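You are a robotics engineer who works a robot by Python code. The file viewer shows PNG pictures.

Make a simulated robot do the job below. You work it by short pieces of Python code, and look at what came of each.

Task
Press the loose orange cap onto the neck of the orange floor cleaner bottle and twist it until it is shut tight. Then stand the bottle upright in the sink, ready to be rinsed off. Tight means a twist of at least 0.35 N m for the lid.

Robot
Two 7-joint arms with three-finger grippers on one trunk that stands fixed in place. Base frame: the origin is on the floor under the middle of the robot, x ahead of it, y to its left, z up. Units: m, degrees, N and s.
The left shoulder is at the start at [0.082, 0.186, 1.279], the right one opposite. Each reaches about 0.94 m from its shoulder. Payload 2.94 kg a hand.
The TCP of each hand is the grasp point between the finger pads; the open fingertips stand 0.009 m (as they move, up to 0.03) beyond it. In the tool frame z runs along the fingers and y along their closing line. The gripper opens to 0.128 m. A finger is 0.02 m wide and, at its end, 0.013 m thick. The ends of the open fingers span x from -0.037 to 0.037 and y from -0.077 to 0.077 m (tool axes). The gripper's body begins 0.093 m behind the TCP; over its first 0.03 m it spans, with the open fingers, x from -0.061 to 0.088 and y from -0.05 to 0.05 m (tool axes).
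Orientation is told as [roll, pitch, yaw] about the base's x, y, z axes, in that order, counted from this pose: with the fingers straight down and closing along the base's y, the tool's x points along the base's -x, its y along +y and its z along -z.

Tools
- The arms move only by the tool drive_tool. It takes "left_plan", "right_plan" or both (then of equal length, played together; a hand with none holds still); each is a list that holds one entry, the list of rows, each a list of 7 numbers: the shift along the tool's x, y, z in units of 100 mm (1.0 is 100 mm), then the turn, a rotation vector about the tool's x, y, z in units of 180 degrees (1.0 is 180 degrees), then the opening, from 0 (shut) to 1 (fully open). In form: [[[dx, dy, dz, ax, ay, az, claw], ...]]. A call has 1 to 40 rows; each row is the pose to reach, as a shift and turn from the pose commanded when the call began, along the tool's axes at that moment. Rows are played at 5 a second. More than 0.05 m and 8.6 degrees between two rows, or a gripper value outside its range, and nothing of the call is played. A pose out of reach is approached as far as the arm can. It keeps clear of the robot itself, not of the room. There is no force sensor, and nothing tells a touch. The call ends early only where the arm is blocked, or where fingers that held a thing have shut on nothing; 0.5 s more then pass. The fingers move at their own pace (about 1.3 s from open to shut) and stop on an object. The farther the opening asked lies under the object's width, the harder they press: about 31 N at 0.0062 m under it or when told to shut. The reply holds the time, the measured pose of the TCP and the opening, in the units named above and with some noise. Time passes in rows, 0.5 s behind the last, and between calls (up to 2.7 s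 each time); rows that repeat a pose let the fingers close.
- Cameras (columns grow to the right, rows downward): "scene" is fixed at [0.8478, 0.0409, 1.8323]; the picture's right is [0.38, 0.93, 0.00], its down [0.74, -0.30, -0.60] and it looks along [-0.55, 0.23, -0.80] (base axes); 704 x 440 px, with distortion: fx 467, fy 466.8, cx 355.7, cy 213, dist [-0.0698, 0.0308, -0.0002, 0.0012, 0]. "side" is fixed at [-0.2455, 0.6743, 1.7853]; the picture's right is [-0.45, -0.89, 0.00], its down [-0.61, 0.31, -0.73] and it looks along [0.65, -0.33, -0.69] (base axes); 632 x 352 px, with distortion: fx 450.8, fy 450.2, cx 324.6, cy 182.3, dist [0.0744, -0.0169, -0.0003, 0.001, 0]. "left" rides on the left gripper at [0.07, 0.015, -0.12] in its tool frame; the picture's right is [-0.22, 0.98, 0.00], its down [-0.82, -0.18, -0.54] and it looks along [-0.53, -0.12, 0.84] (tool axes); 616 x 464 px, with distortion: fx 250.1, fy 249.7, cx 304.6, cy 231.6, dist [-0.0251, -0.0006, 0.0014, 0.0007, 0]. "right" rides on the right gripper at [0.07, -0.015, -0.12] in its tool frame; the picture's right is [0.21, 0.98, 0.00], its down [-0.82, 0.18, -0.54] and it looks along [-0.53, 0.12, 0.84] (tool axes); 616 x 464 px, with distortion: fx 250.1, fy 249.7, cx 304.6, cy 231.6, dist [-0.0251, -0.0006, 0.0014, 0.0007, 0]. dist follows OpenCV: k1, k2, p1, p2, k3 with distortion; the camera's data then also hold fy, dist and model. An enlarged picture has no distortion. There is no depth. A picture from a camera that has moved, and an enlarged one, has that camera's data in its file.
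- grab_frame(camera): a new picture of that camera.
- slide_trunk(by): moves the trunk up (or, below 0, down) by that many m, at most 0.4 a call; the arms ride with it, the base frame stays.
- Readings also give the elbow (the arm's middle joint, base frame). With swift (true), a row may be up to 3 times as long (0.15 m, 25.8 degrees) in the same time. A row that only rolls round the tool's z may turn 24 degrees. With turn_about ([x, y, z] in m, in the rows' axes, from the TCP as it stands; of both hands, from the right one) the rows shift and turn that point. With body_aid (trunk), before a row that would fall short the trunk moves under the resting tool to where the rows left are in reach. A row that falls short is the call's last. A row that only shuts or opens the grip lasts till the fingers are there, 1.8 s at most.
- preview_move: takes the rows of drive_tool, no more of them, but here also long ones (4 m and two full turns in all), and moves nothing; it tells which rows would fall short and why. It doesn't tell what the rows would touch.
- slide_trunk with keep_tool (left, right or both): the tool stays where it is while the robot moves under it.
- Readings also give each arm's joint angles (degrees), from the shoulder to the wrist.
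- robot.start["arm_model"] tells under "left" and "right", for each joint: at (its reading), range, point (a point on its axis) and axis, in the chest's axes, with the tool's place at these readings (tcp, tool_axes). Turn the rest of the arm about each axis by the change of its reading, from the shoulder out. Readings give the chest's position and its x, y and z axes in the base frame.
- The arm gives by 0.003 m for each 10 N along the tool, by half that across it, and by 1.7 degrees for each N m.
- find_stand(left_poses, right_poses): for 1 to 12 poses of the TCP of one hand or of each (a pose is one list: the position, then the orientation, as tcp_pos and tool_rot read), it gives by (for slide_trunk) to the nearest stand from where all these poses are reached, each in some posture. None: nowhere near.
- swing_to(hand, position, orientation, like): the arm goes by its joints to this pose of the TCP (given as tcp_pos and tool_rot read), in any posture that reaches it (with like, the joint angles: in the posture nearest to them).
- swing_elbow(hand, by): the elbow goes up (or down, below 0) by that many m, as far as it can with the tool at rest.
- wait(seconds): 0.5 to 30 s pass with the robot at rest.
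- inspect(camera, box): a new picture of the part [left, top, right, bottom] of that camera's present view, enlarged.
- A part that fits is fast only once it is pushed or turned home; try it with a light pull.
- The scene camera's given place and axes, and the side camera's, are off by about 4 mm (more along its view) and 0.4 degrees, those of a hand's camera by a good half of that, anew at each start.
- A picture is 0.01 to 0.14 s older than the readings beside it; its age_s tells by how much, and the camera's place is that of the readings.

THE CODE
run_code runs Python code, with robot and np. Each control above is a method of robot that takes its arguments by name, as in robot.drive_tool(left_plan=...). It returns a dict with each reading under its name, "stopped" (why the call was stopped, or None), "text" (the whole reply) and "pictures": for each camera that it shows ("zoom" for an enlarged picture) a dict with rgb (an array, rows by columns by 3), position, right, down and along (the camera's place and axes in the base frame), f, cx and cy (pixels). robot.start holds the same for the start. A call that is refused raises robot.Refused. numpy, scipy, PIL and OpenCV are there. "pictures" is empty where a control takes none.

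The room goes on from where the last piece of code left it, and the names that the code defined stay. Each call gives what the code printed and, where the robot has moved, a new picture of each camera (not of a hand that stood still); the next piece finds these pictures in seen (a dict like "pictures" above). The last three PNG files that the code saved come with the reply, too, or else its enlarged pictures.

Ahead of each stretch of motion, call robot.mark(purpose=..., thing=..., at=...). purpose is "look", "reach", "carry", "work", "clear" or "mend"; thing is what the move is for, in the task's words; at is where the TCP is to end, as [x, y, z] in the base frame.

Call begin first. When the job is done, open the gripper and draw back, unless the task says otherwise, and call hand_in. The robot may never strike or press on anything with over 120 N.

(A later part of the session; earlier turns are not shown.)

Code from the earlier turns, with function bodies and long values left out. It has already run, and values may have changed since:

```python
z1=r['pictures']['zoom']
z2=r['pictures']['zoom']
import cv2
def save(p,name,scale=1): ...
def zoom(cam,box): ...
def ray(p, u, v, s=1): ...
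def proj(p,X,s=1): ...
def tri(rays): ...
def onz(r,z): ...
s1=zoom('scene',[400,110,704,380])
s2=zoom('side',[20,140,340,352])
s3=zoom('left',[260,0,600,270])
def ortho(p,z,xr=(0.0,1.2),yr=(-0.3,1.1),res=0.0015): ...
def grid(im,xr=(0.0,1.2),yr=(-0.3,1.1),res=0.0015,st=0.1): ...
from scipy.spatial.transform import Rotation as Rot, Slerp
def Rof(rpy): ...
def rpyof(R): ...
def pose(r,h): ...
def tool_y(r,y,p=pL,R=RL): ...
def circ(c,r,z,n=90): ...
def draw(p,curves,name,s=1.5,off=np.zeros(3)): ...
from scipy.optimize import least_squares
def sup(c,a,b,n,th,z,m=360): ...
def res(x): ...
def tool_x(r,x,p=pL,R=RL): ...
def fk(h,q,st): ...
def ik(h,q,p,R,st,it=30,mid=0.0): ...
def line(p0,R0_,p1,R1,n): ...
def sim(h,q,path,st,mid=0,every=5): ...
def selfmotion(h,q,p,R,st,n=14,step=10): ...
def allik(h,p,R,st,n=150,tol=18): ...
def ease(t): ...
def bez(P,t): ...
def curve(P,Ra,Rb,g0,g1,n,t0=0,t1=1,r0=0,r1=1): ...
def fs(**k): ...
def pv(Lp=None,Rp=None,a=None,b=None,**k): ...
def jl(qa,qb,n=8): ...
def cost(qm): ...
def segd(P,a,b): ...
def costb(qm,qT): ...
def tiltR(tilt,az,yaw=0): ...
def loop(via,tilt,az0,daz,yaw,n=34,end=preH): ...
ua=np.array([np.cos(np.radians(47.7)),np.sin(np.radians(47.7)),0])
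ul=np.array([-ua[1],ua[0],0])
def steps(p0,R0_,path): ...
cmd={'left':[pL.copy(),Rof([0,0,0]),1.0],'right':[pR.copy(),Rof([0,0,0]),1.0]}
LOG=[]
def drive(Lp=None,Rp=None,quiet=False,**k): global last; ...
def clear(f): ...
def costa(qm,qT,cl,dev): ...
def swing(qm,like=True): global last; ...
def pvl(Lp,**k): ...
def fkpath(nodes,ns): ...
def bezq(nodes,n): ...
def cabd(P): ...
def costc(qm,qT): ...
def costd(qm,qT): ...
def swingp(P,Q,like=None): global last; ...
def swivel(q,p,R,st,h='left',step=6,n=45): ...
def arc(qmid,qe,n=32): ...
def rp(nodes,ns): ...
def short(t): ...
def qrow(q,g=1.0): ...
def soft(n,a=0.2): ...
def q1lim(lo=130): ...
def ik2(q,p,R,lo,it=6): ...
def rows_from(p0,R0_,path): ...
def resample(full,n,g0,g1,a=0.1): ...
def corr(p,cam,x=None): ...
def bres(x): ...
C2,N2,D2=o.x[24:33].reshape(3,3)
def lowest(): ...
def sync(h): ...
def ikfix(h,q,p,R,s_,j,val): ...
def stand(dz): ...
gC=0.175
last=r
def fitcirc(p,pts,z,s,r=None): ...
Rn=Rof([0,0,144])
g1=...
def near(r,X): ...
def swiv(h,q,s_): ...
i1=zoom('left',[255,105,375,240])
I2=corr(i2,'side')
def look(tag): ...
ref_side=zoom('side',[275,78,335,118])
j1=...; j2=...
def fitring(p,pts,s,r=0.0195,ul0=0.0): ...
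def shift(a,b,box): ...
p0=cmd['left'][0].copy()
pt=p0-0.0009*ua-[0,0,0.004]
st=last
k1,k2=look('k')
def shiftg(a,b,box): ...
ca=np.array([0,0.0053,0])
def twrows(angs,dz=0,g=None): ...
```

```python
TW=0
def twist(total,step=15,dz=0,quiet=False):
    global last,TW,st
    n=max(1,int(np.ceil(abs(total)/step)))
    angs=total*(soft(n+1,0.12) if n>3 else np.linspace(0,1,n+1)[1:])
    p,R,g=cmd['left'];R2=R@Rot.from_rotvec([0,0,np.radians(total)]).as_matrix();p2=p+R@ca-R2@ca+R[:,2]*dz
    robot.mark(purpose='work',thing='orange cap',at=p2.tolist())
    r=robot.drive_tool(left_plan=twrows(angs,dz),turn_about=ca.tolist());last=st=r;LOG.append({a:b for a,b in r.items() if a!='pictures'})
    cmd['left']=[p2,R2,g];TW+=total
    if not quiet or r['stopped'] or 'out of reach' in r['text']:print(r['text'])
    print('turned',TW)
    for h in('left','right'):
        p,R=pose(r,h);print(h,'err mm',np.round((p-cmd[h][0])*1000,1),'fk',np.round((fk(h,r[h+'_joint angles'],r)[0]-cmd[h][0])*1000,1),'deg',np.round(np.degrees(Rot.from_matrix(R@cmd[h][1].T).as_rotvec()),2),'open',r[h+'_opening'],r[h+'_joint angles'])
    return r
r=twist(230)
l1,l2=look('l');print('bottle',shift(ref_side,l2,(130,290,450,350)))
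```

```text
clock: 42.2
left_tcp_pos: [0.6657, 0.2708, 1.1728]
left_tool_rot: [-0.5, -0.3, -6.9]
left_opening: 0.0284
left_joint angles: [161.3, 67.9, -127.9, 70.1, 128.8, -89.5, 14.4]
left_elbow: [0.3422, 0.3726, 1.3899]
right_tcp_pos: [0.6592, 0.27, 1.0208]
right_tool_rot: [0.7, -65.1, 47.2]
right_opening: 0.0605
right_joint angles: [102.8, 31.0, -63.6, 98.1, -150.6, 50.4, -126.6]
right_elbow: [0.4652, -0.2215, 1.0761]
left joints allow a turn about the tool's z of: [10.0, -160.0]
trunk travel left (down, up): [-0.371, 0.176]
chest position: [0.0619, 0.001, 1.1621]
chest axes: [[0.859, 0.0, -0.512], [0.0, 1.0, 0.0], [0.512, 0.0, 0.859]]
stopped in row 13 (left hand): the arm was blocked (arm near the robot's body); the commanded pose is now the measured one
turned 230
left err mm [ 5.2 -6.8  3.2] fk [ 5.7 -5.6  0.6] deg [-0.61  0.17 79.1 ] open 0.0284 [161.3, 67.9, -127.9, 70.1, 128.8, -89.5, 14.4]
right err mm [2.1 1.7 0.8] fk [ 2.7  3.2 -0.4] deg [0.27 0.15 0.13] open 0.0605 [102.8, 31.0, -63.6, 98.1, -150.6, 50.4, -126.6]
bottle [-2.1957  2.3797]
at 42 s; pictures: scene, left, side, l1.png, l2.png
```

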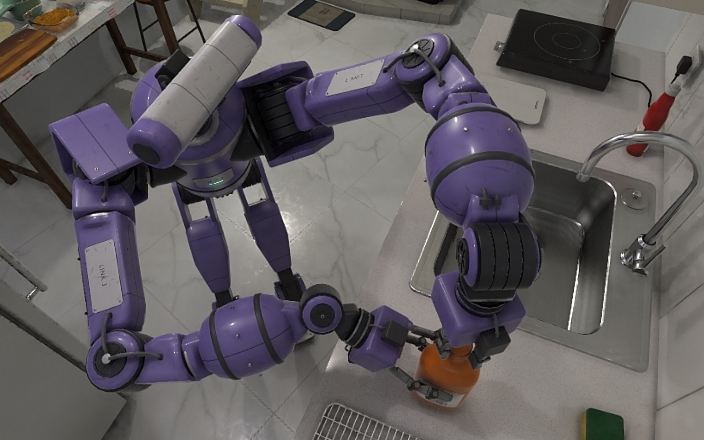

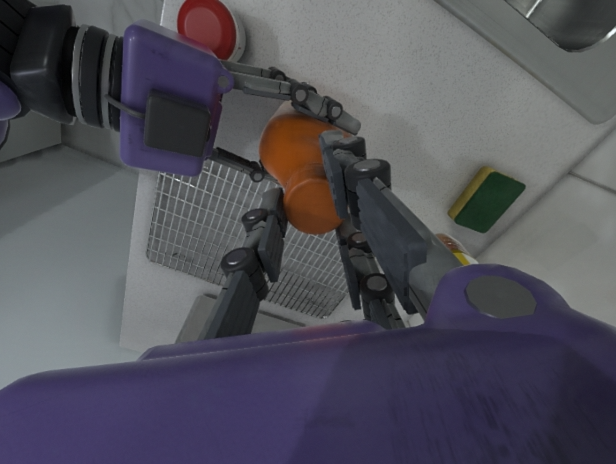

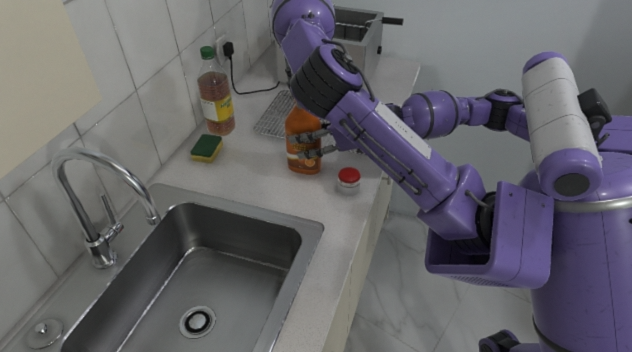

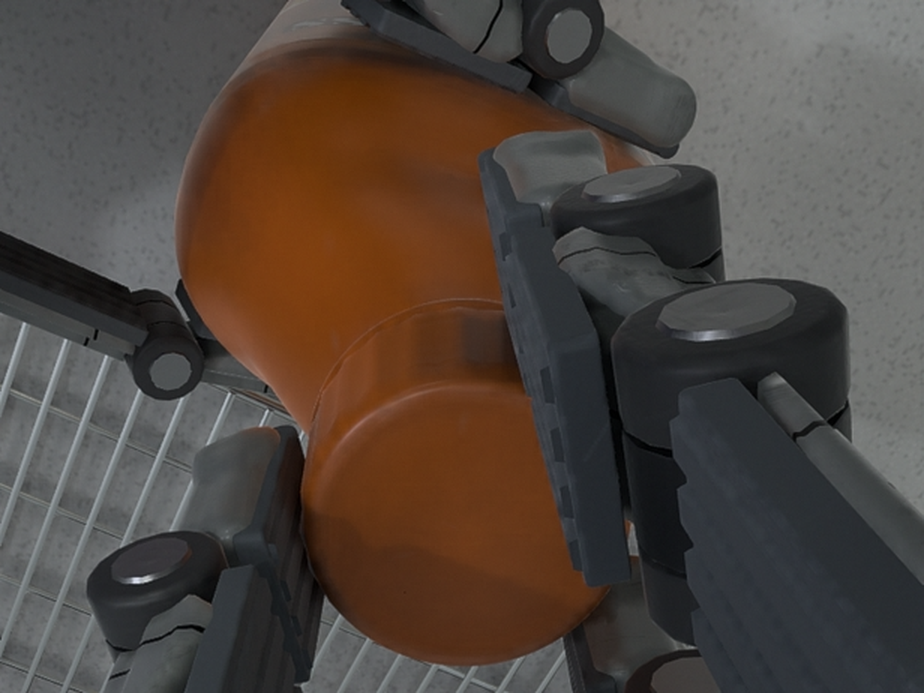

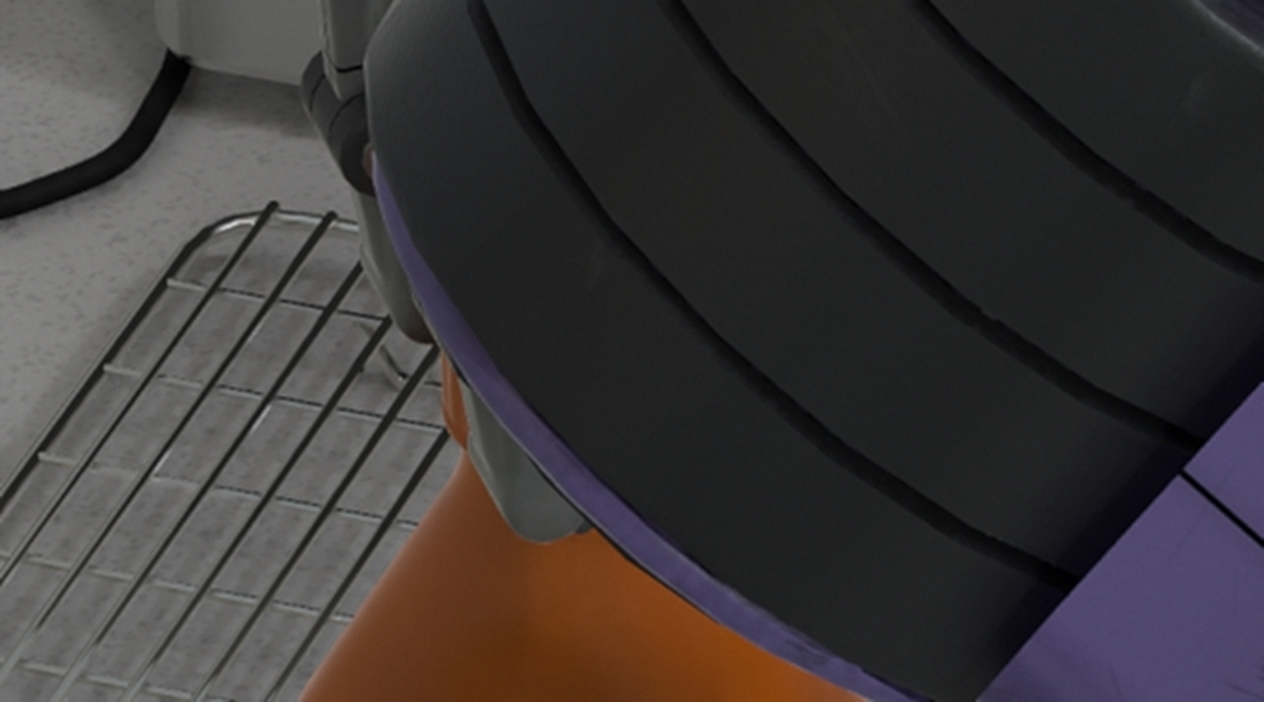

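```python
sync('left');TW=151
def elbow_up(target=167.5):
    global last,st
    q=np.array(st['left_joint angles']);P,Q,pts,_=fk('left',q,st)
    q2_,e=ikfix('left',q,P,Q,st,0,target);dz=fk('left',q2_,st)[2][3][2]-pts[3][2];print(np.round(q2_),dz)
    robot.mark(purpose='mend',thing='orange cap',at=cmd['left'][0].tolist())
    r=robot.swing_elbow(hand='left',by=round(float(dz),3));last=st=r;print(r['text']);return r
try:
    r=elbow_up()
except robot.Refused as e: print('refused',e)
```

```text
[ 168.   63. -142.   70.  138.  -85.   10.] 0.025542261557082835
clock: 43.0
left_tcp_pos: [0.6656, 0.2707, 1.1728]
left_tool_rot: [-0.4, -0.4, -6.9]
left_opening: 0.0284
left_joint angles: [167.5, 63.5, -141.9, 69.8, 137.9, -84.7, 9.7]
left_elbow: [0.335, 0.3494, 1.4157]
right_tcp_pos: [0.6592, 0.27, 1.0208]
right_tool_rot: [0.7, -65.1, 47.2]
right_opening: 0.0605
right_joint angles: [102.8, 31.0, -63.5, 98.1, -150.6, 50.5, -126.6]
right_elbow: [0.467, -0.2204, 1.0738]
trunk travel left (down, up): [-0.371, 0.176]
chest position: [0.0619, 0.0008, 1.1617]
chest axes: [[0.8588, 0.0001, -0.5123], [0.0, 1.0, 0.0002], [0.5123, -0.0002, 0.8588]]
at 43 s; pictures: scene, side
```

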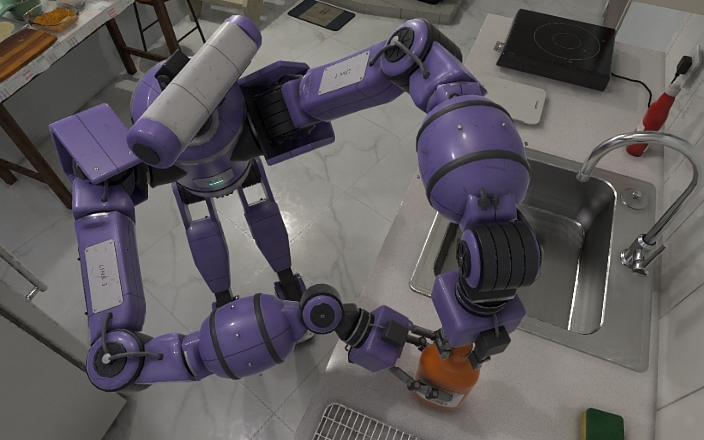

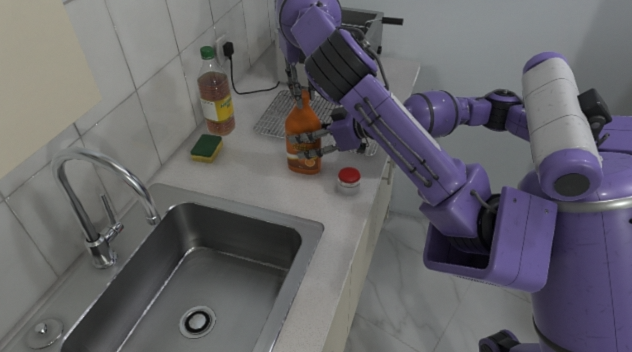

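```python
m0=zoom('side',[275,78,335,118]);save(m0,'m0.png',2)
r=twist(110,16,dz=0.003)
m1,m2=look('m');print('bottle',shift(ref_side,m0,(130,290,450,350)),shift(ref_side,m2,(130,290,450,350)))
```

```text
clock: 45.2
left_tcp_pos: [0.6619, 0.2792, 1.1703]
left_tool_rot: [-0.2, -0.5, -116.3]
left_opening: 0.0284
left_joint angles: [164.8, 66.3, -135.9, 70.0, 133.3, -87.5, -97.9]
left_elbow: [0.336, 0.3626, 1.4032]
right_tcp_pos: [0.6601, 0.2691, 1.0201]
right_tool_rot: [0.6, -65.1, 46.3]
right_opening: 0.0605
right_joint angles: [102.6, 30.6, -63.4, 98.1, -151.5, 51.4, -125.8]
right_elbow: [0.4619, -0.2182, 1.0764]
left joints allow a turn about the tool's z of: [30.0, -270.0]
trunk travel left (down, up): [-0.371, 0.176]
chest position: [0.0608, -0.0001, 1.1636]
chest axes: [[0.8593, 0.0001, -0.5115], [0.0, 1.0, 0.0002], [0.5115, -0.0002, 0.8593]]
turned 261
left err mm [0.3 0.8 0.6] fk [-0.2  0.6  0.4] deg [0.17 0.64 0.6 ] open 0.0284 [164.8, 66.3, -135.9, 70.0, 133.3, -87.5, -97.9]
right err mm [3.  0.8 0.1] fk [2.5 1.9 0.9] deg [ 0.25  0.12 -0.86] open 0.0605 [102.6, 30.6, -63.4, 98.1, -151.5, 51.4, -125.8]
bottle [ 0.3832 -0.2024] [ 0.3669 -0.3446]
at 45 s; pictures: scene, left, side, m0.png, m1.png, m2.png
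```

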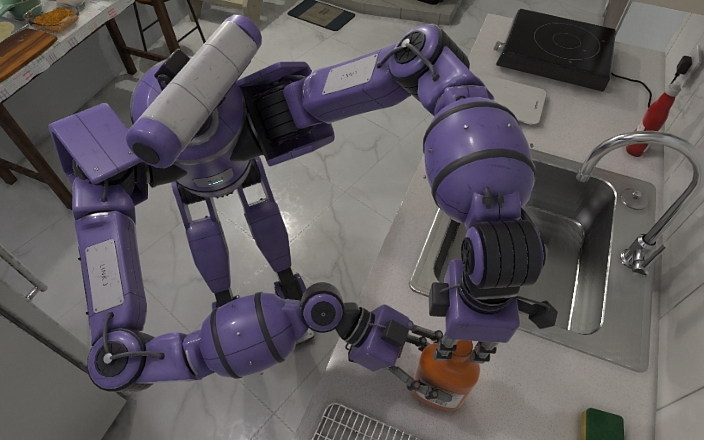

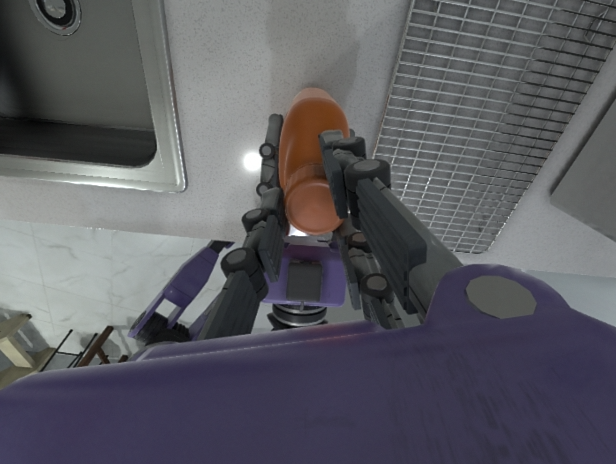

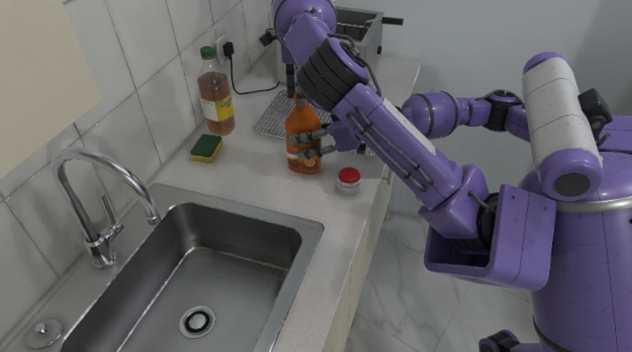

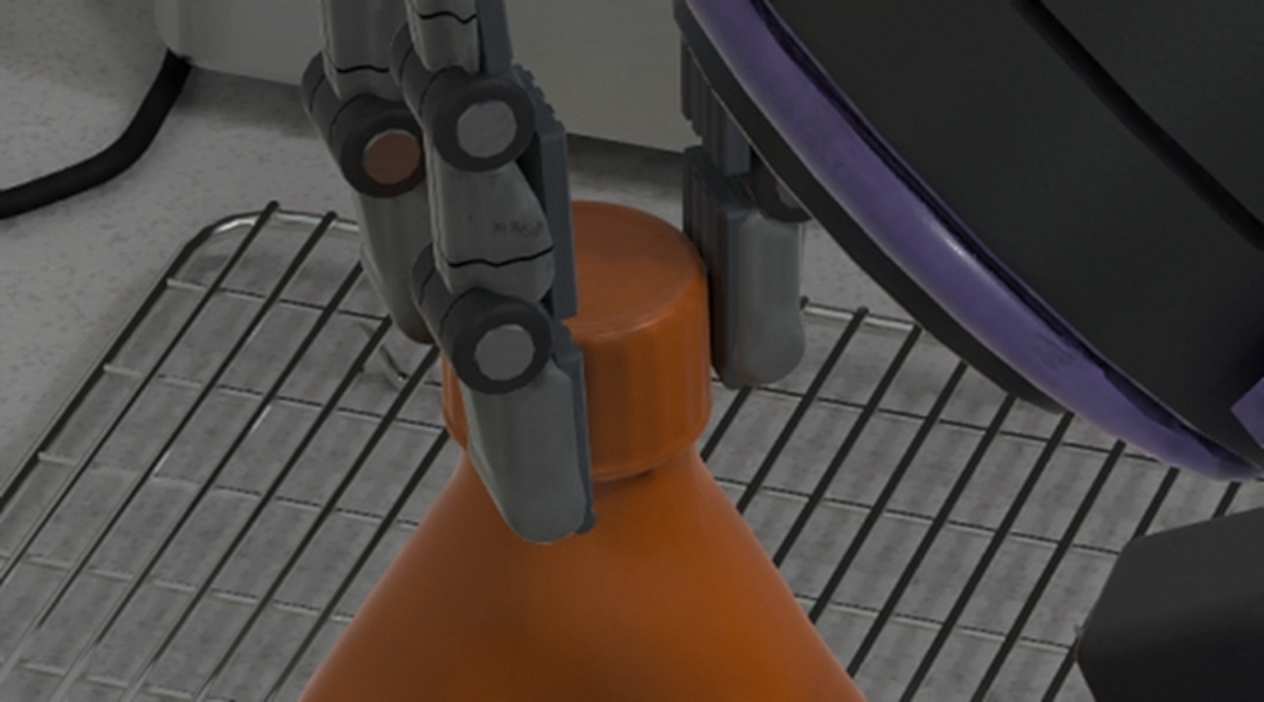

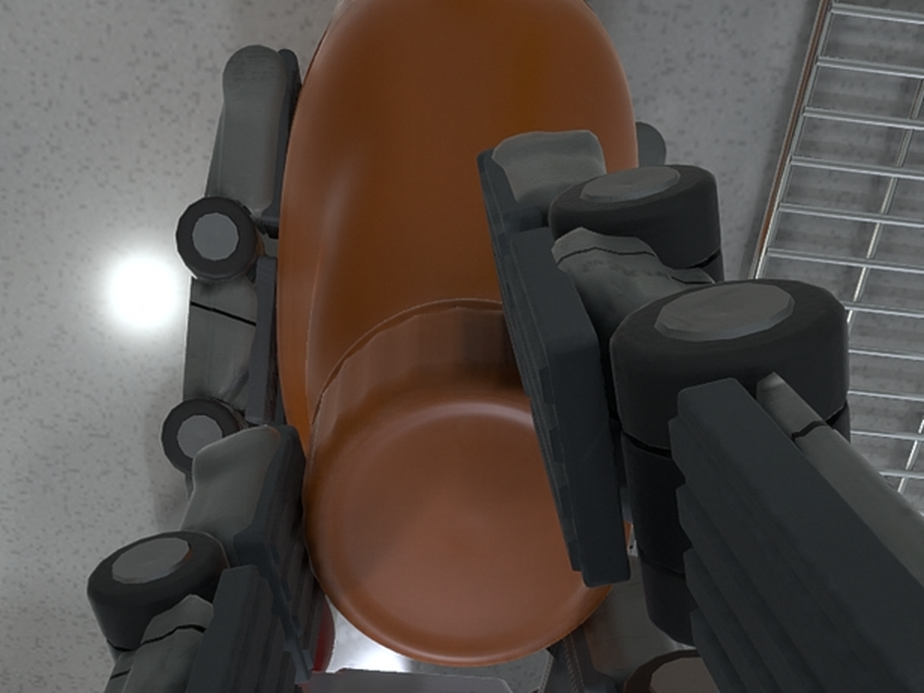

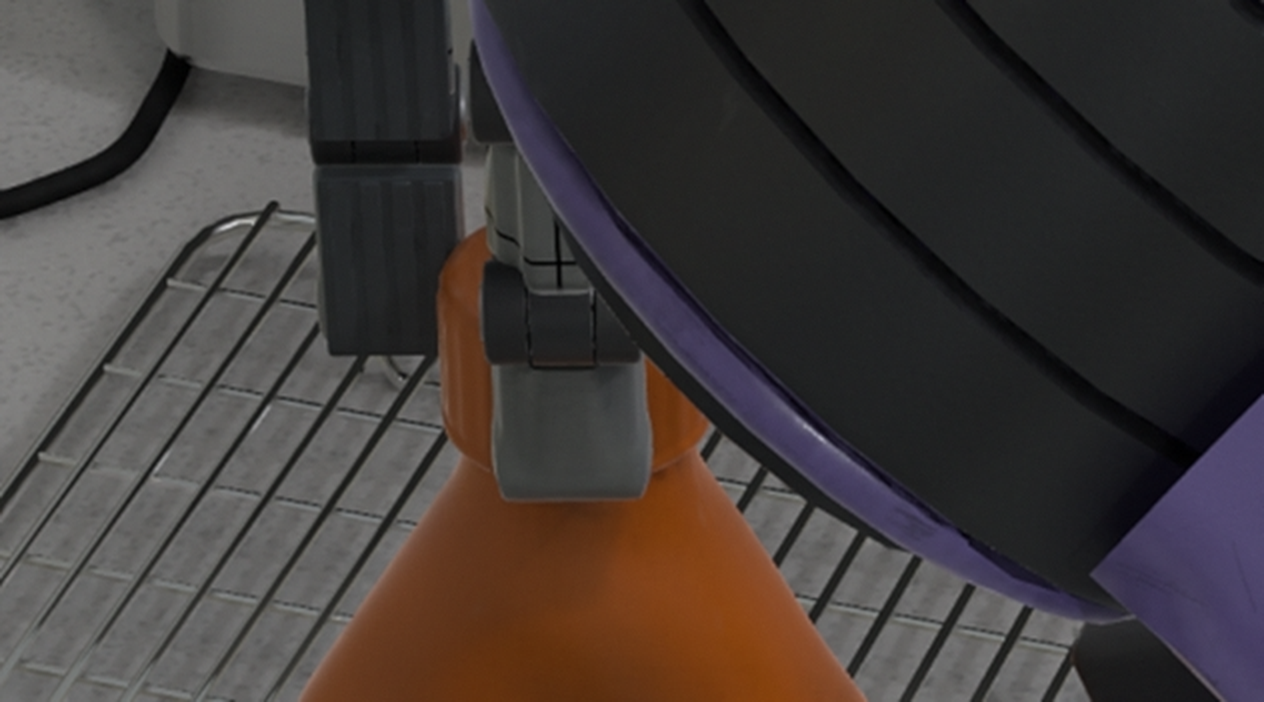

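```python
n0=zoom('left',[280,160,350,238])
r=twist(20,7)
n1=zoom('left',[280,160,350,238]);n2=zoom('side',[275,78,335,118]);save(n0,'n0.png',1.5);save(n1,'n1.png',1.5);save(n2,'n2.png',2)
```

```text
clock: 46.1
left_tcp_pos: [0.6621, 0.2795, 1.1706]
left_tool_rot: [0.0, -0.3, -134.7]
left_opening: 0.0284
left_joint angles: [162.1, 68.1, -130.2, 70.1, 129.6, -89.3, -114.6]
left_elbow: [0.3428, 0.3758, 1.3913]
right_tcp_pos: [0.6604, 0.2695, 1.0201]
right_tool_rot: [0.3, -65.3, 45.1]
right_opening: 0.0605
right_joint angles: [102.2, 30.0, -63.2, 98.2, -153.3, 52.8, -124.5]
right_elbow: [0.4629, -0.2184, 1.0751]
left joints allow a turn about the tool's z of: [30.0, -290.0]
trunk travel left (down, up): [-0.371, 0.176]
chest position: [0.0604, 0.0002, 1.1654]
chest axes: [[0.8596, -0.0001, -0.5109], [0.0, 1.0, -0.0001], [0.5109, 0.0001, 0.8596]]
turned 281
left err mm [-0.6 -0.4  0.9] fk [-0.9  0.7  1.5] deg [0.32 0.46 2.2 ] open 0.0284 [162.1, 68.1, -130.2, 70.1, 129.6, -89.3, -114.6]
right err mm [3.3 1.2 0.1] fk [3.1 1.8 1.9] deg [ 0.3  -0.12 -2.33] open 0.0605 [102.2, 30.0, -63.2, 98.2, -153.3, 52.8, -124.5]
at 46 s; pictures: scene, left, side, n0.png, n1.png, n2.png
```

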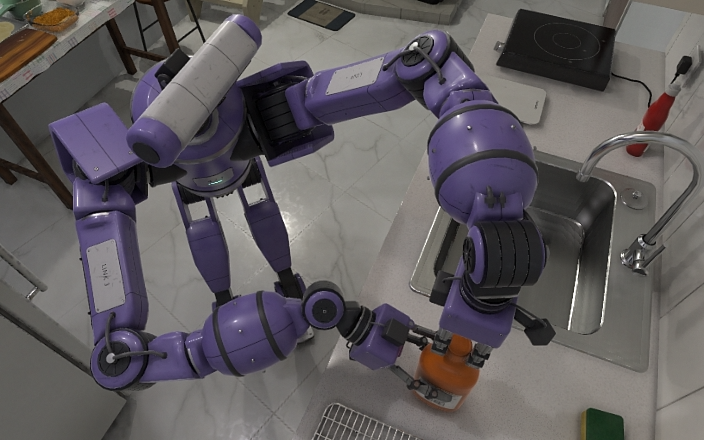

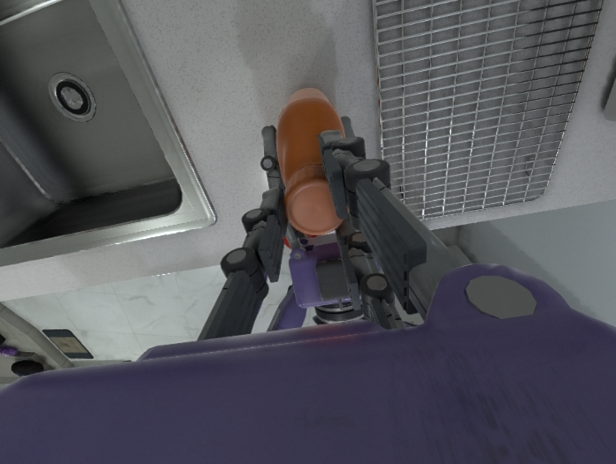

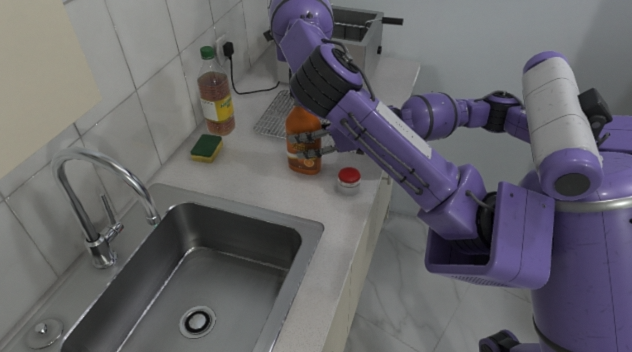

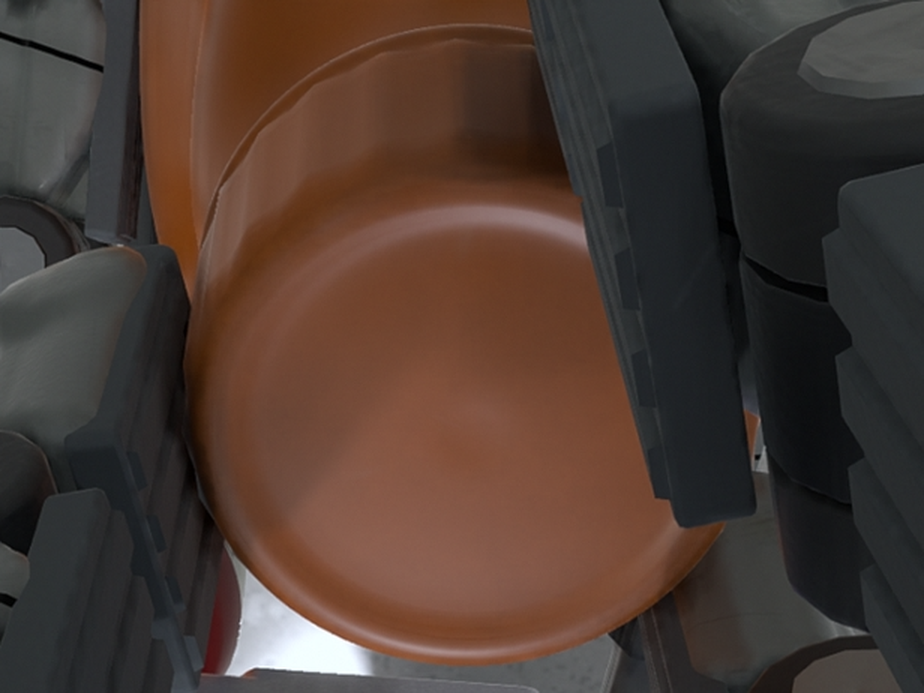

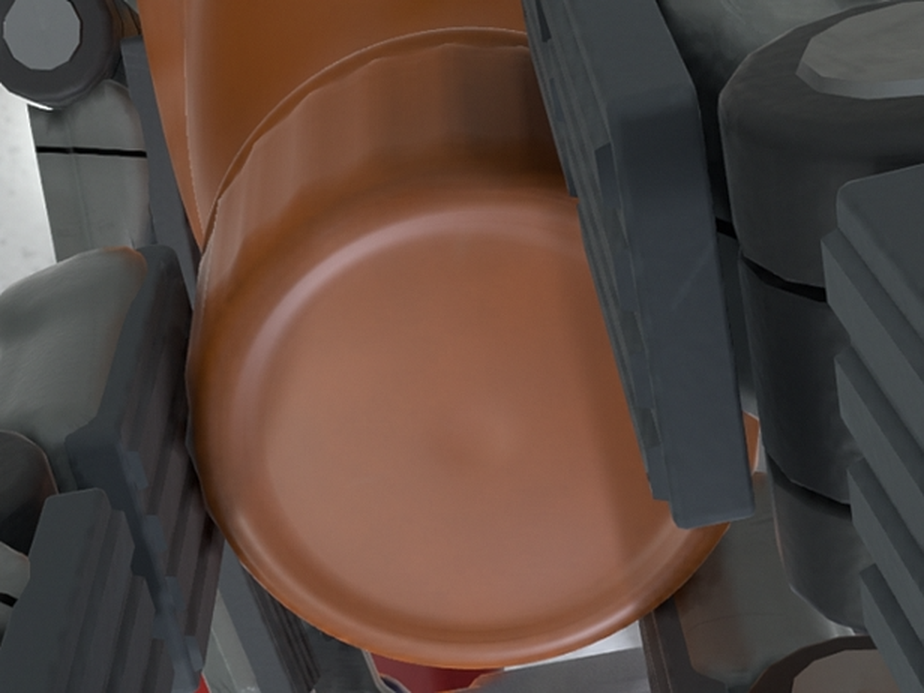

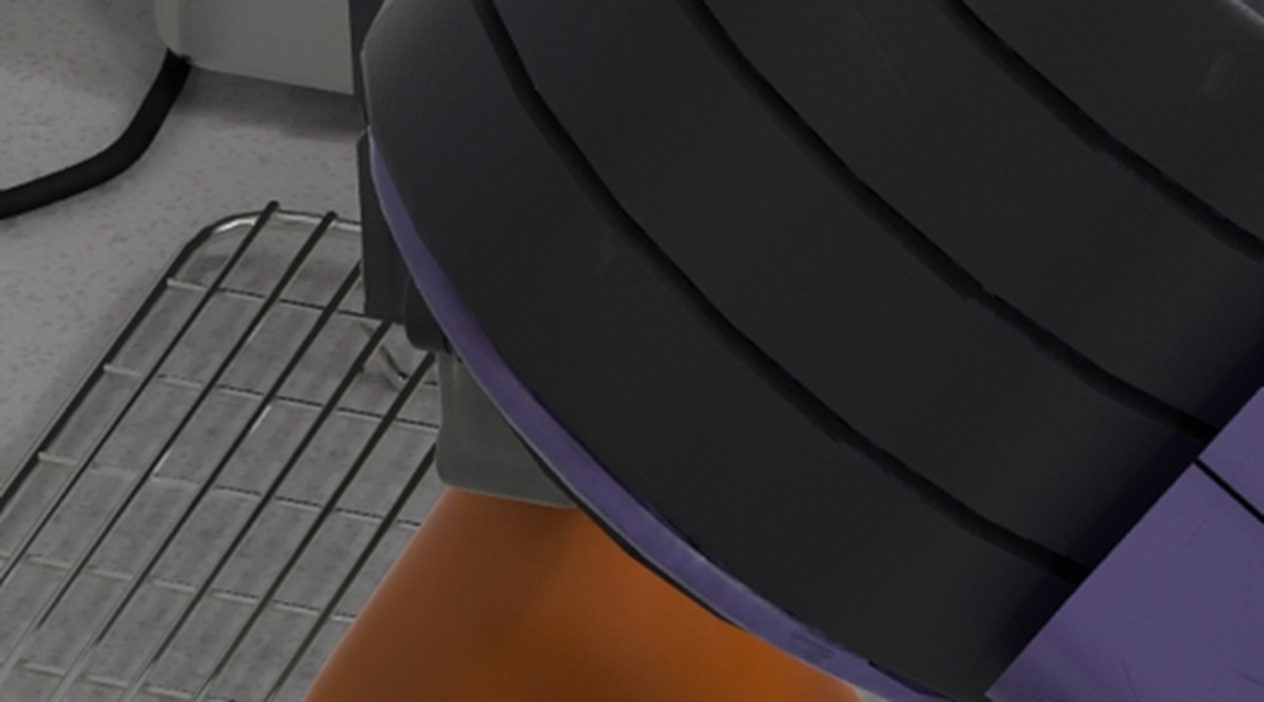

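```python
def ns(X): return np.round([(X[0]+X[1])/2**.5,(X[1]-X[0])/2**.5,X[2]],4)
def xy(n,s,z): return np.array([(n-s)/2**.5,(n+s)/2**.5,z])
S1,S2,S3=corr(s1,'scene'),corr(s2,'side'),corr(s3,'left')
print('drain',ns(D2))
print('floor corner',ns(tri([ray(S2,490,269,1.5),ray(S3,322,524,1.5)])[0]))
print('floor edge',[ns(onz(ray(S2,*uv,1.5),0.76)) for uv in((530,271),(620,295),(722,323))])
print('rim',[ns(onz(ray(S2,*uv,1.5),0.913)) for uv in((500,158),(620,189),(720,215),(750,275),(300,340))])
# heights from the drain's outer ring and from the counter's speckle
for z in(0.734,0.738,0.742,0.746):
    print(z,fitcirc(S1,[(509,380),(547,349),(593,388),(556,421)],z,1.5)[0],fitcirc(S2,[(455,455),(507,410),(546,446),(494,492)],z,1.5)[0],fitcirc(S3,[(319,345),(361,300),(396,336),(353,381)],z,1.5)[0])
def patch(p,z,xr,yr):
    g=cv2.cvtColor(ortho(p,z,xr,yr,0.0005),cv2.COLOR_RGB2GRAY).astype(np.float32);return cv2.GaussianBlur(g,(0,0),1)-cv2.GaussianBlur(g,(0,0),6)
A_,B_=corr(z1,'scene'),corr(z2,'side')
for z in(0.908,0.911,0.914):
    a_=patch(A_,z,(0.55,0.62),(0.28,0.35));b_=patch(B_,z,(0.55,0.62),(0.28,0.35))
    m=cv2.matchTemplate(b_,a_[25:-25,25:-25],cv2.TM_CCOEFF_NORMED);_,mx,_,loc=cv2.minMaxLoc(m);print(z,round(mx,2),(np.array(loc)-25)*0.5)
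for n_,s_,z in((0.70,-0.15,1.2),(0.74,-0.05,1.2),(0.755,0.01,1.195),(0.76,0.04,1.18),(0.76,0.06,1.13),(0.76,0.06,1.0)):
    q,e=ikfix('left',st['left_joint angles'],xy(n_,s_,z),cmd['left'][1],st,0,165);print(xy(n_,s_,z),np.round(q),np.round(fk('left',q,st)[2][3],3))
```

```text
drain [0.795  0.1828 0.7381]
floor corner [ 0.9276 -0.0254  0.7338]
floor edge [array([ 0.867 , -0.0202,  0.76  ]), array([ 0.7541, -0.021 ,  0.76  ]), array([ 0.6309, -0.0208,  0.76  ])]
rim [array([ 0.8879, -0.0473,  0.913 ]), array([ 0.7457, -0.046 ,  0.913 ]), array([ 0.633 , -0.0448,  0.913 ]), array([0.5768, 0.0181, 0.913 ]), array([0.9462, 0.2174, 0.913 ])]
0.734 [0.4318 0.6934 0.0467] [0.4372 0.6908 0.0462] [0.4351 0.6931 0.0462]
0.738 [0.4333 0.691  0.0465] [0.4346 0.6907 0.046 ] [0.4342 0.6919 0.046 ]
0.742 [0.4348 0.6886 0.0464] [0.432  0.6906 0.0459] [0.4332 0.6907 0.0458]
0.746 [0.4363 0.6863 0.0462] [0.4294 0.6906 0.0457] [0.4323 0.6895 0.0455]
0.908 0.11 [ 1.  -1.5]
0.911 0.13 [-1.  2.]
0.914 0.13 [-3.   5.5]
[0.601  0.3889 1.2   ] [ 165.   85. -123.   75.  118. -100. -121.] [0.277 0.454 1.365]
[0.5586 0.4879 1.2   ] [ 165.   95. -119.   73.  110. -106. -131.] [0.237 0.493 1.332]
[0.5268 0.5409 1.195 ] [ 165.  101. -116.   71.  104. -110. -137.] [0.212 0.512 1.312]
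[0.5091 0.5657 1.18  ] [ 165.  105. -116.   72.  102. -110. -140.] [0.196 0.522 1.297]
[0.495  0.5798 1.13  ] [ 165.  110. -120.   78.  100. -105. -140.] [0.174 0.534 1.273]
[0.495  0.5798 1.    ] [ 165.  114. -138.   85.  101.  -87. -139.] [0.159 0.542 1.249]
at 46 s; pictures: none, as the robot has not moved
```

```python
p,R,_=cmd['right']
pb=p-0.17*ua+[0,0,0.05]-0.02*ul
Rp3=[(p,R,0.72)]+curve([p,p-0.11*ua+[0,0,0.04],pb],R,R,0.72,0.85,7)
t=pv(None,Rp3,b=cmd['right'][:2]);print(t,steps(p,R,Rp3))
if t.startswith('every'):
    robot.mark(purpose='clear',thing='orange floor cleaner bottle',at=pb.tolist());r=drive(None,Rp3);st=last
    o1=zoom('right',[230,0,450,340]);save(o1,'o1.png',1.5)
```

```text
every row is in reach (np.float64(0.039198589682052865), np.float64(4.883268028665487e-15))
clock: 48.8
left_tcp_pos: [0.6618, 0.2803, 1.1712]
left_tool_rot: [0.0, -0.4, -137.0]
left_opening: 0.0284
left_joint angles: [161.8, 68.2, -129.7, 70.0, 129.3, -89.4, -116.9]
left_elbow: [0.3428, 0.3758, 1.3913]
right_tcp_pos: [0.5608, 0.1319, 1.0704]
right_tool_rot: [-0.2, -64.9, 47.5]
right_opening: 0.1085
right_joint angles: [97.9, 53.3, -56.8, 130.9, -145.4, 60.9, -120.9]
right_elbow: [0.4303, -0.3579, 1.1086]
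right joints allow a turn about the tool's z of: [360.0, -70.0]
trunk travel left (down, up): [-0.371, 0.176]
chest position: [0.0603, -0.0, 1.1654]
chest axes: [[0.8597, 0.0, -0.5108], [0.0001, 1.0, 0.0001], [0.5108, -0.0001, 0.8597]]
left err mm [-0.9  0.4  1.5] deg [ 0.26  0.53 -0.1 ] open 0.0284
right err mm [3.3 2.8 0.4] deg [-0.13  0.   -0.38] open 0.1085
at 49 s; pictures: scene, right, side, o1.png
```

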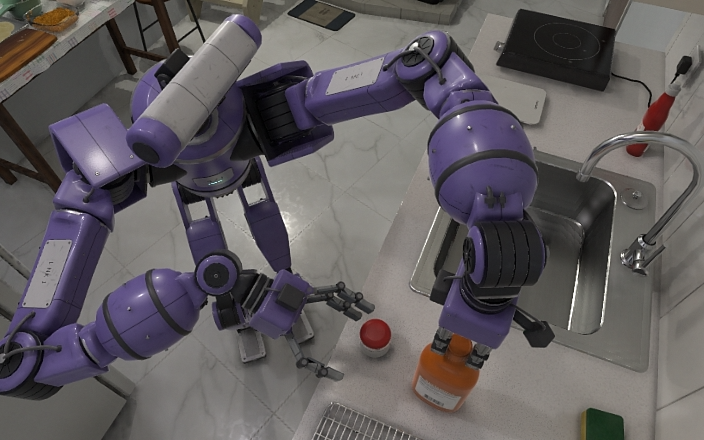

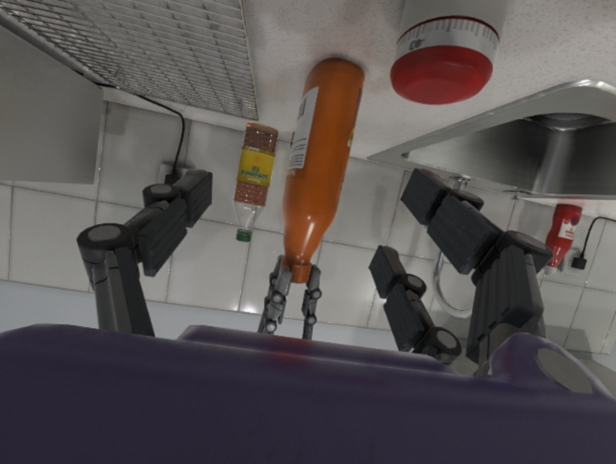

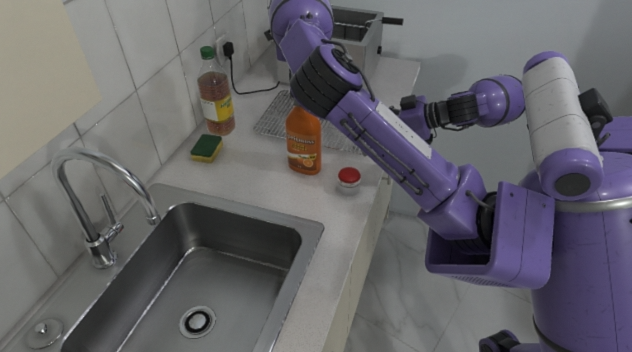

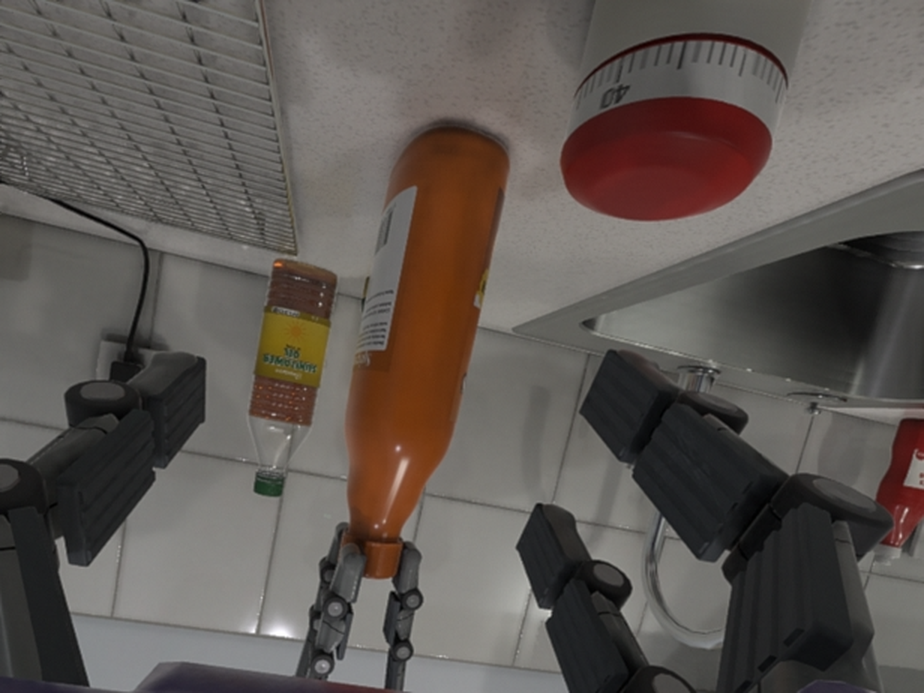

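```python
r=elbow_up(167.5)
p,R,g=cmd['left'];pl_=p+[0,0,0.03];p_counter=pose(st,'left')[0].copy()
Lp=[(p+[0,0,0.008],R,g),(p+[0,0,0.022],R,g),(pl_,R,g)]
t=pvl(Lp);print(t)
if t.startswith('every') and not r['stopped']:
    robot.mark(purpose='carry',thing='orange floor cleaner bottle',at=xy(0.76,0.06,1.0).tolist());r=drive(Lp);st=last
    o2=zoom('right',[230,0,450,340]);save(o2,'o2.png',1.5);n3=zoom('left',[280,160,350,238]);save(n3,'n3.png',1.5)
```

```text
[ 168.   64. -143.   70.  138.  -85. -121.] 0.023733045674773745
clock: 49.5
left_tcp_pos: [0.6618, 0.2803, 1.1712]
left_tool_rot: [0.0, -0.3, -137.0]
left_opening: 0.0281
left_joint angles: [166.9, 64.5, -141.3, 69.8, 136.7, -85.4, -120.7]
left_elbow: [0.3346, 0.356, 1.4124]
right_tcp_pos: [0.5608, 0.1319, 1.0702]
right_tool_rot: [-0.1, -64.9, 47.5]
right_opening: 0.1085
right_joint angles: [98.0, 53.2, -56.8, 130.9, -145.3, 61.0, -120.9]
right_elbow: [0.4303, -0.3579, 1.1086]
trunk travel left (down, up): [-0.371, 0.176]
chest position: [0.0603, -0.0001, 1.165]
chest axes: [[0.8595, 0.0002, -0.5111], [0.0, 1.0, 0.0002], [0.5111, -0.0002, 0.8595]]
every row is in reach
clock: 51.2
left_tcp_pos: [0.6619, 0.2815, 1.1989]
left_tool_rot: [0.4, -0.1, -136.8]
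left_opening: 0.0285
left_joint angles: [165.6, 66.4, -133.2, 67.0, 132.3, -91.4, -118.9]
left_elbow: [0.3332, 0.3636, 1.4062]
right_tcp_pos: [0.5623, 0.1328, 1.0703]
right_tool_rot: [-0.1, -64.9, 47.5]
right_opening: 0.1085
right_joint angles: [98.1, 53.3, -56.7, 130.9, -145.2, 61.0, -120.9]
right_elbow: [0.4303, -0.3579, 1.1086]
left joints allow a turn about the tool's z of: [30.0, -290.0]
trunk travel left (down, up): [-0.371, 0.176]
chest position: [0.061, -0.0001, 1.1648]
chest axes: [[0.8586, -0.0001, -0.5126], [0.0, 1.0, -0.0002], [0.5126, 0.0002, 0.8586]]
left err mm [-0.8  1.6 -0.8] deg [0.17 0.04 0.1 ] open 0.0285
right err mm [4.8 3.7 0.3] deg [-0.1   0.04 -0.29] open 0.1085
at 51 s; pictures: scene, left, side, o2.png, n3.png
```

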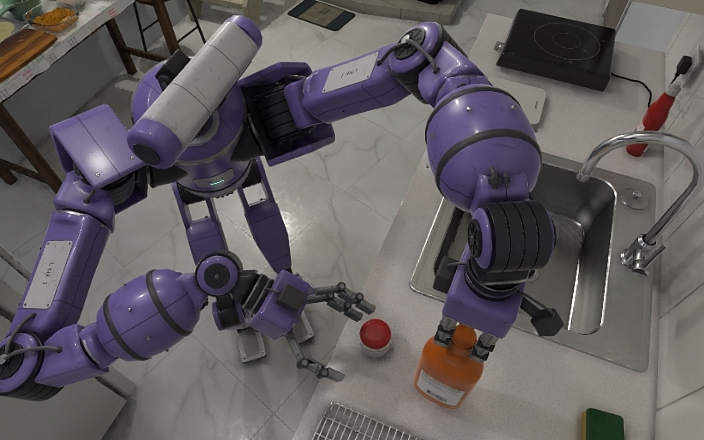

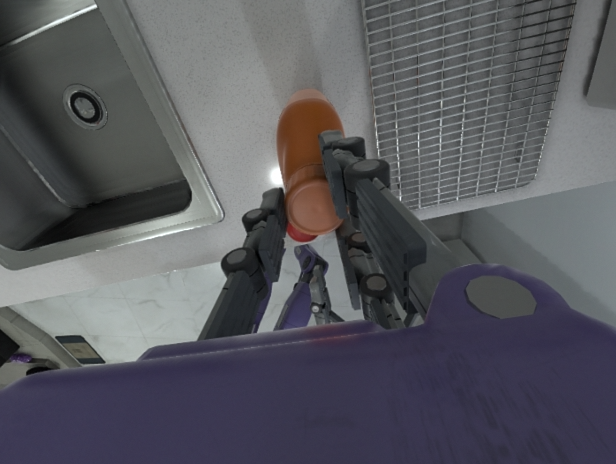

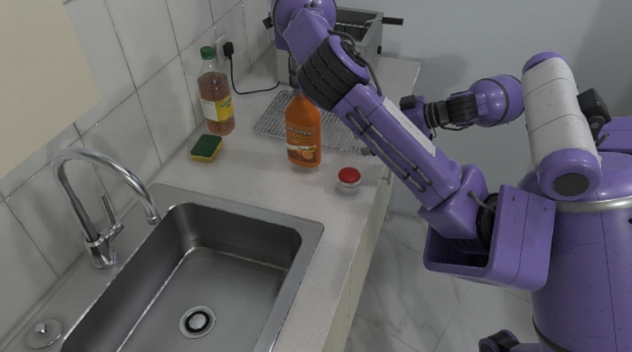

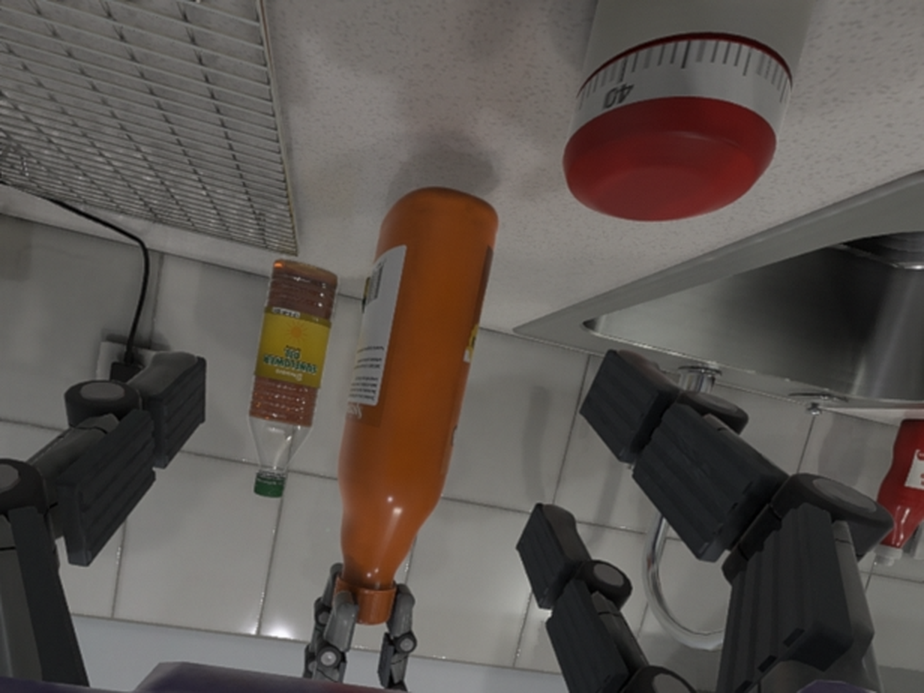

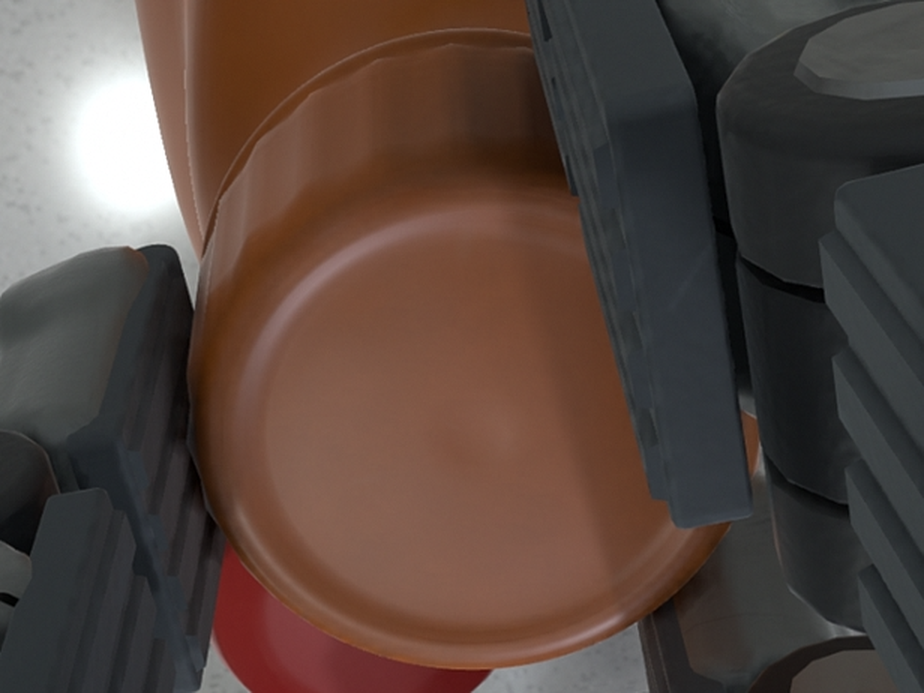

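```python
p,R,g=cmd['left']
A=xy(0.745,-0.015,1.199);B=xy(0.755,0.055,1.125);E=xy(0.755,0.055,1.012)
dirA=(A-p)/np.linalg.norm(A-p)
full=[(p+(A-p)*t,R,g) for t in np.linspace(0,1,30)]+[(bez([A,A+0.045*dirA,B+[0,0,0.045],B],t),R,g) for t in np.linspace(0,1,21)[1:]]+[(B+(E-B)*t,R,g) for t in np.linspace(0,1,12)[1:]]
Lp=resample(full,22,g,g,0.2)
t=pvl(Lp);print(t,steps(p,R,Lp));print(np.array([ns(w[0]) for w in Lp]))
if t.startswith('every'):
    robot.mark(purpose='carry',thing='orange floor cleaner bottle',at=xy(0.755,0.055,1.0).tolist());r=drive(Lp);st=last
    q1_=zoom('scene',[440,190,640,350]);q2_=zoom('side',[120,170,320,350]);save(q1_,'q1.png',1.5);save(q2_,'q2.png',2)
```

```text
every row is in reach (np.float64(0.028208140836659235), np.float64(4.1977648910212575e-15))
[[ 0.6675 -0.2676  1.1997]
 [ 0.6703 -0.2584  1.1997]
 [ 0.675  -0.2431  1.1996]
 [ 0.6816 -0.2217  1.1996]
 [ 0.6897 -0.1952  1.1995]
 [ 0.698  -0.1682  1.1994]
 [ 0.7063 -0.1413  1.1993]
 [ 0.7145 -0.1143  1.1993]
 [ 0.7228 -0.0873  1.1992]
 [ 0.7311 -0.0604  1.1991]
 [ 0.7394 -0.0334  1.1991]
 [ 0.7475 -0.0064  1.1985]
 [ 0.7531  0.02    1.191 ]
 [ 0.7552  0.0411  1.1728]
 [ 0.7552  0.0525  1.1472]
 [ 0.755   0.055   1.1192]
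 [ 0.755   0.055   1.091 ]
 [ 0.755   0.055   1.0633]
 [ 0.755   0.055   1.0408]
 [ 0.755   0.055   1.0248]
 [ 0.755   0.055   1.0152]
 [ 0.755   0.055   1.012 ]]
clock: 54.8
left_tcp_pos: [0.4981, 0.5716, 1.1511]
left_tool_rot: [0.4, -0.1, -136.9]
left_opening: 0.0277
left_joint angles: [160.9, 109.2, -113.1, 77.0, 100.4, -108.3, -138.8]
left_elbow: [0.1783, 0.5293, 1.279]
right_tcp_pos: [0.562, 0.1326, 1.0703]
right_tool_rot: [-0.1, -64.9, 47.5]
right_opening: 0.1085
right_joint angles: [98.1, 53.3, -56.7, 130.9, -145.2, 61.0, -120.9]
right_elbow: [0.4303, -0.3579, 1.1086]
left joints allow a turn about the tool's z of: [30.0, -310.0]
trunk travel left (down, up): [-0.371, 0.176]
chest position: [0.0606, -0.0003, 1.1651]
chest axes: [[0.8589, 0.0001, -0.5121], [0.0, 1.0, 0.0], [0.5121, 0.0, 0.8589]]
stopped in row 17 (left hand): the arm was blocked (arm near the robot's body); the commanded pose is now the measured one
STOPPED stopped in row 17 (left hand): the arm was blocked (arm near the robot's body); the commanded pose is now the measured one
left err mm [  3.1  -1.2 139.1] deg [0.17 0.04 0.  ] open 0.0277
right err mm [4.5 3.5 0.3] deg [-0.1   0.04 -0.29] open 0.1085
at 55 s; pictures: scene, left, side, q1.png, q2.png
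```

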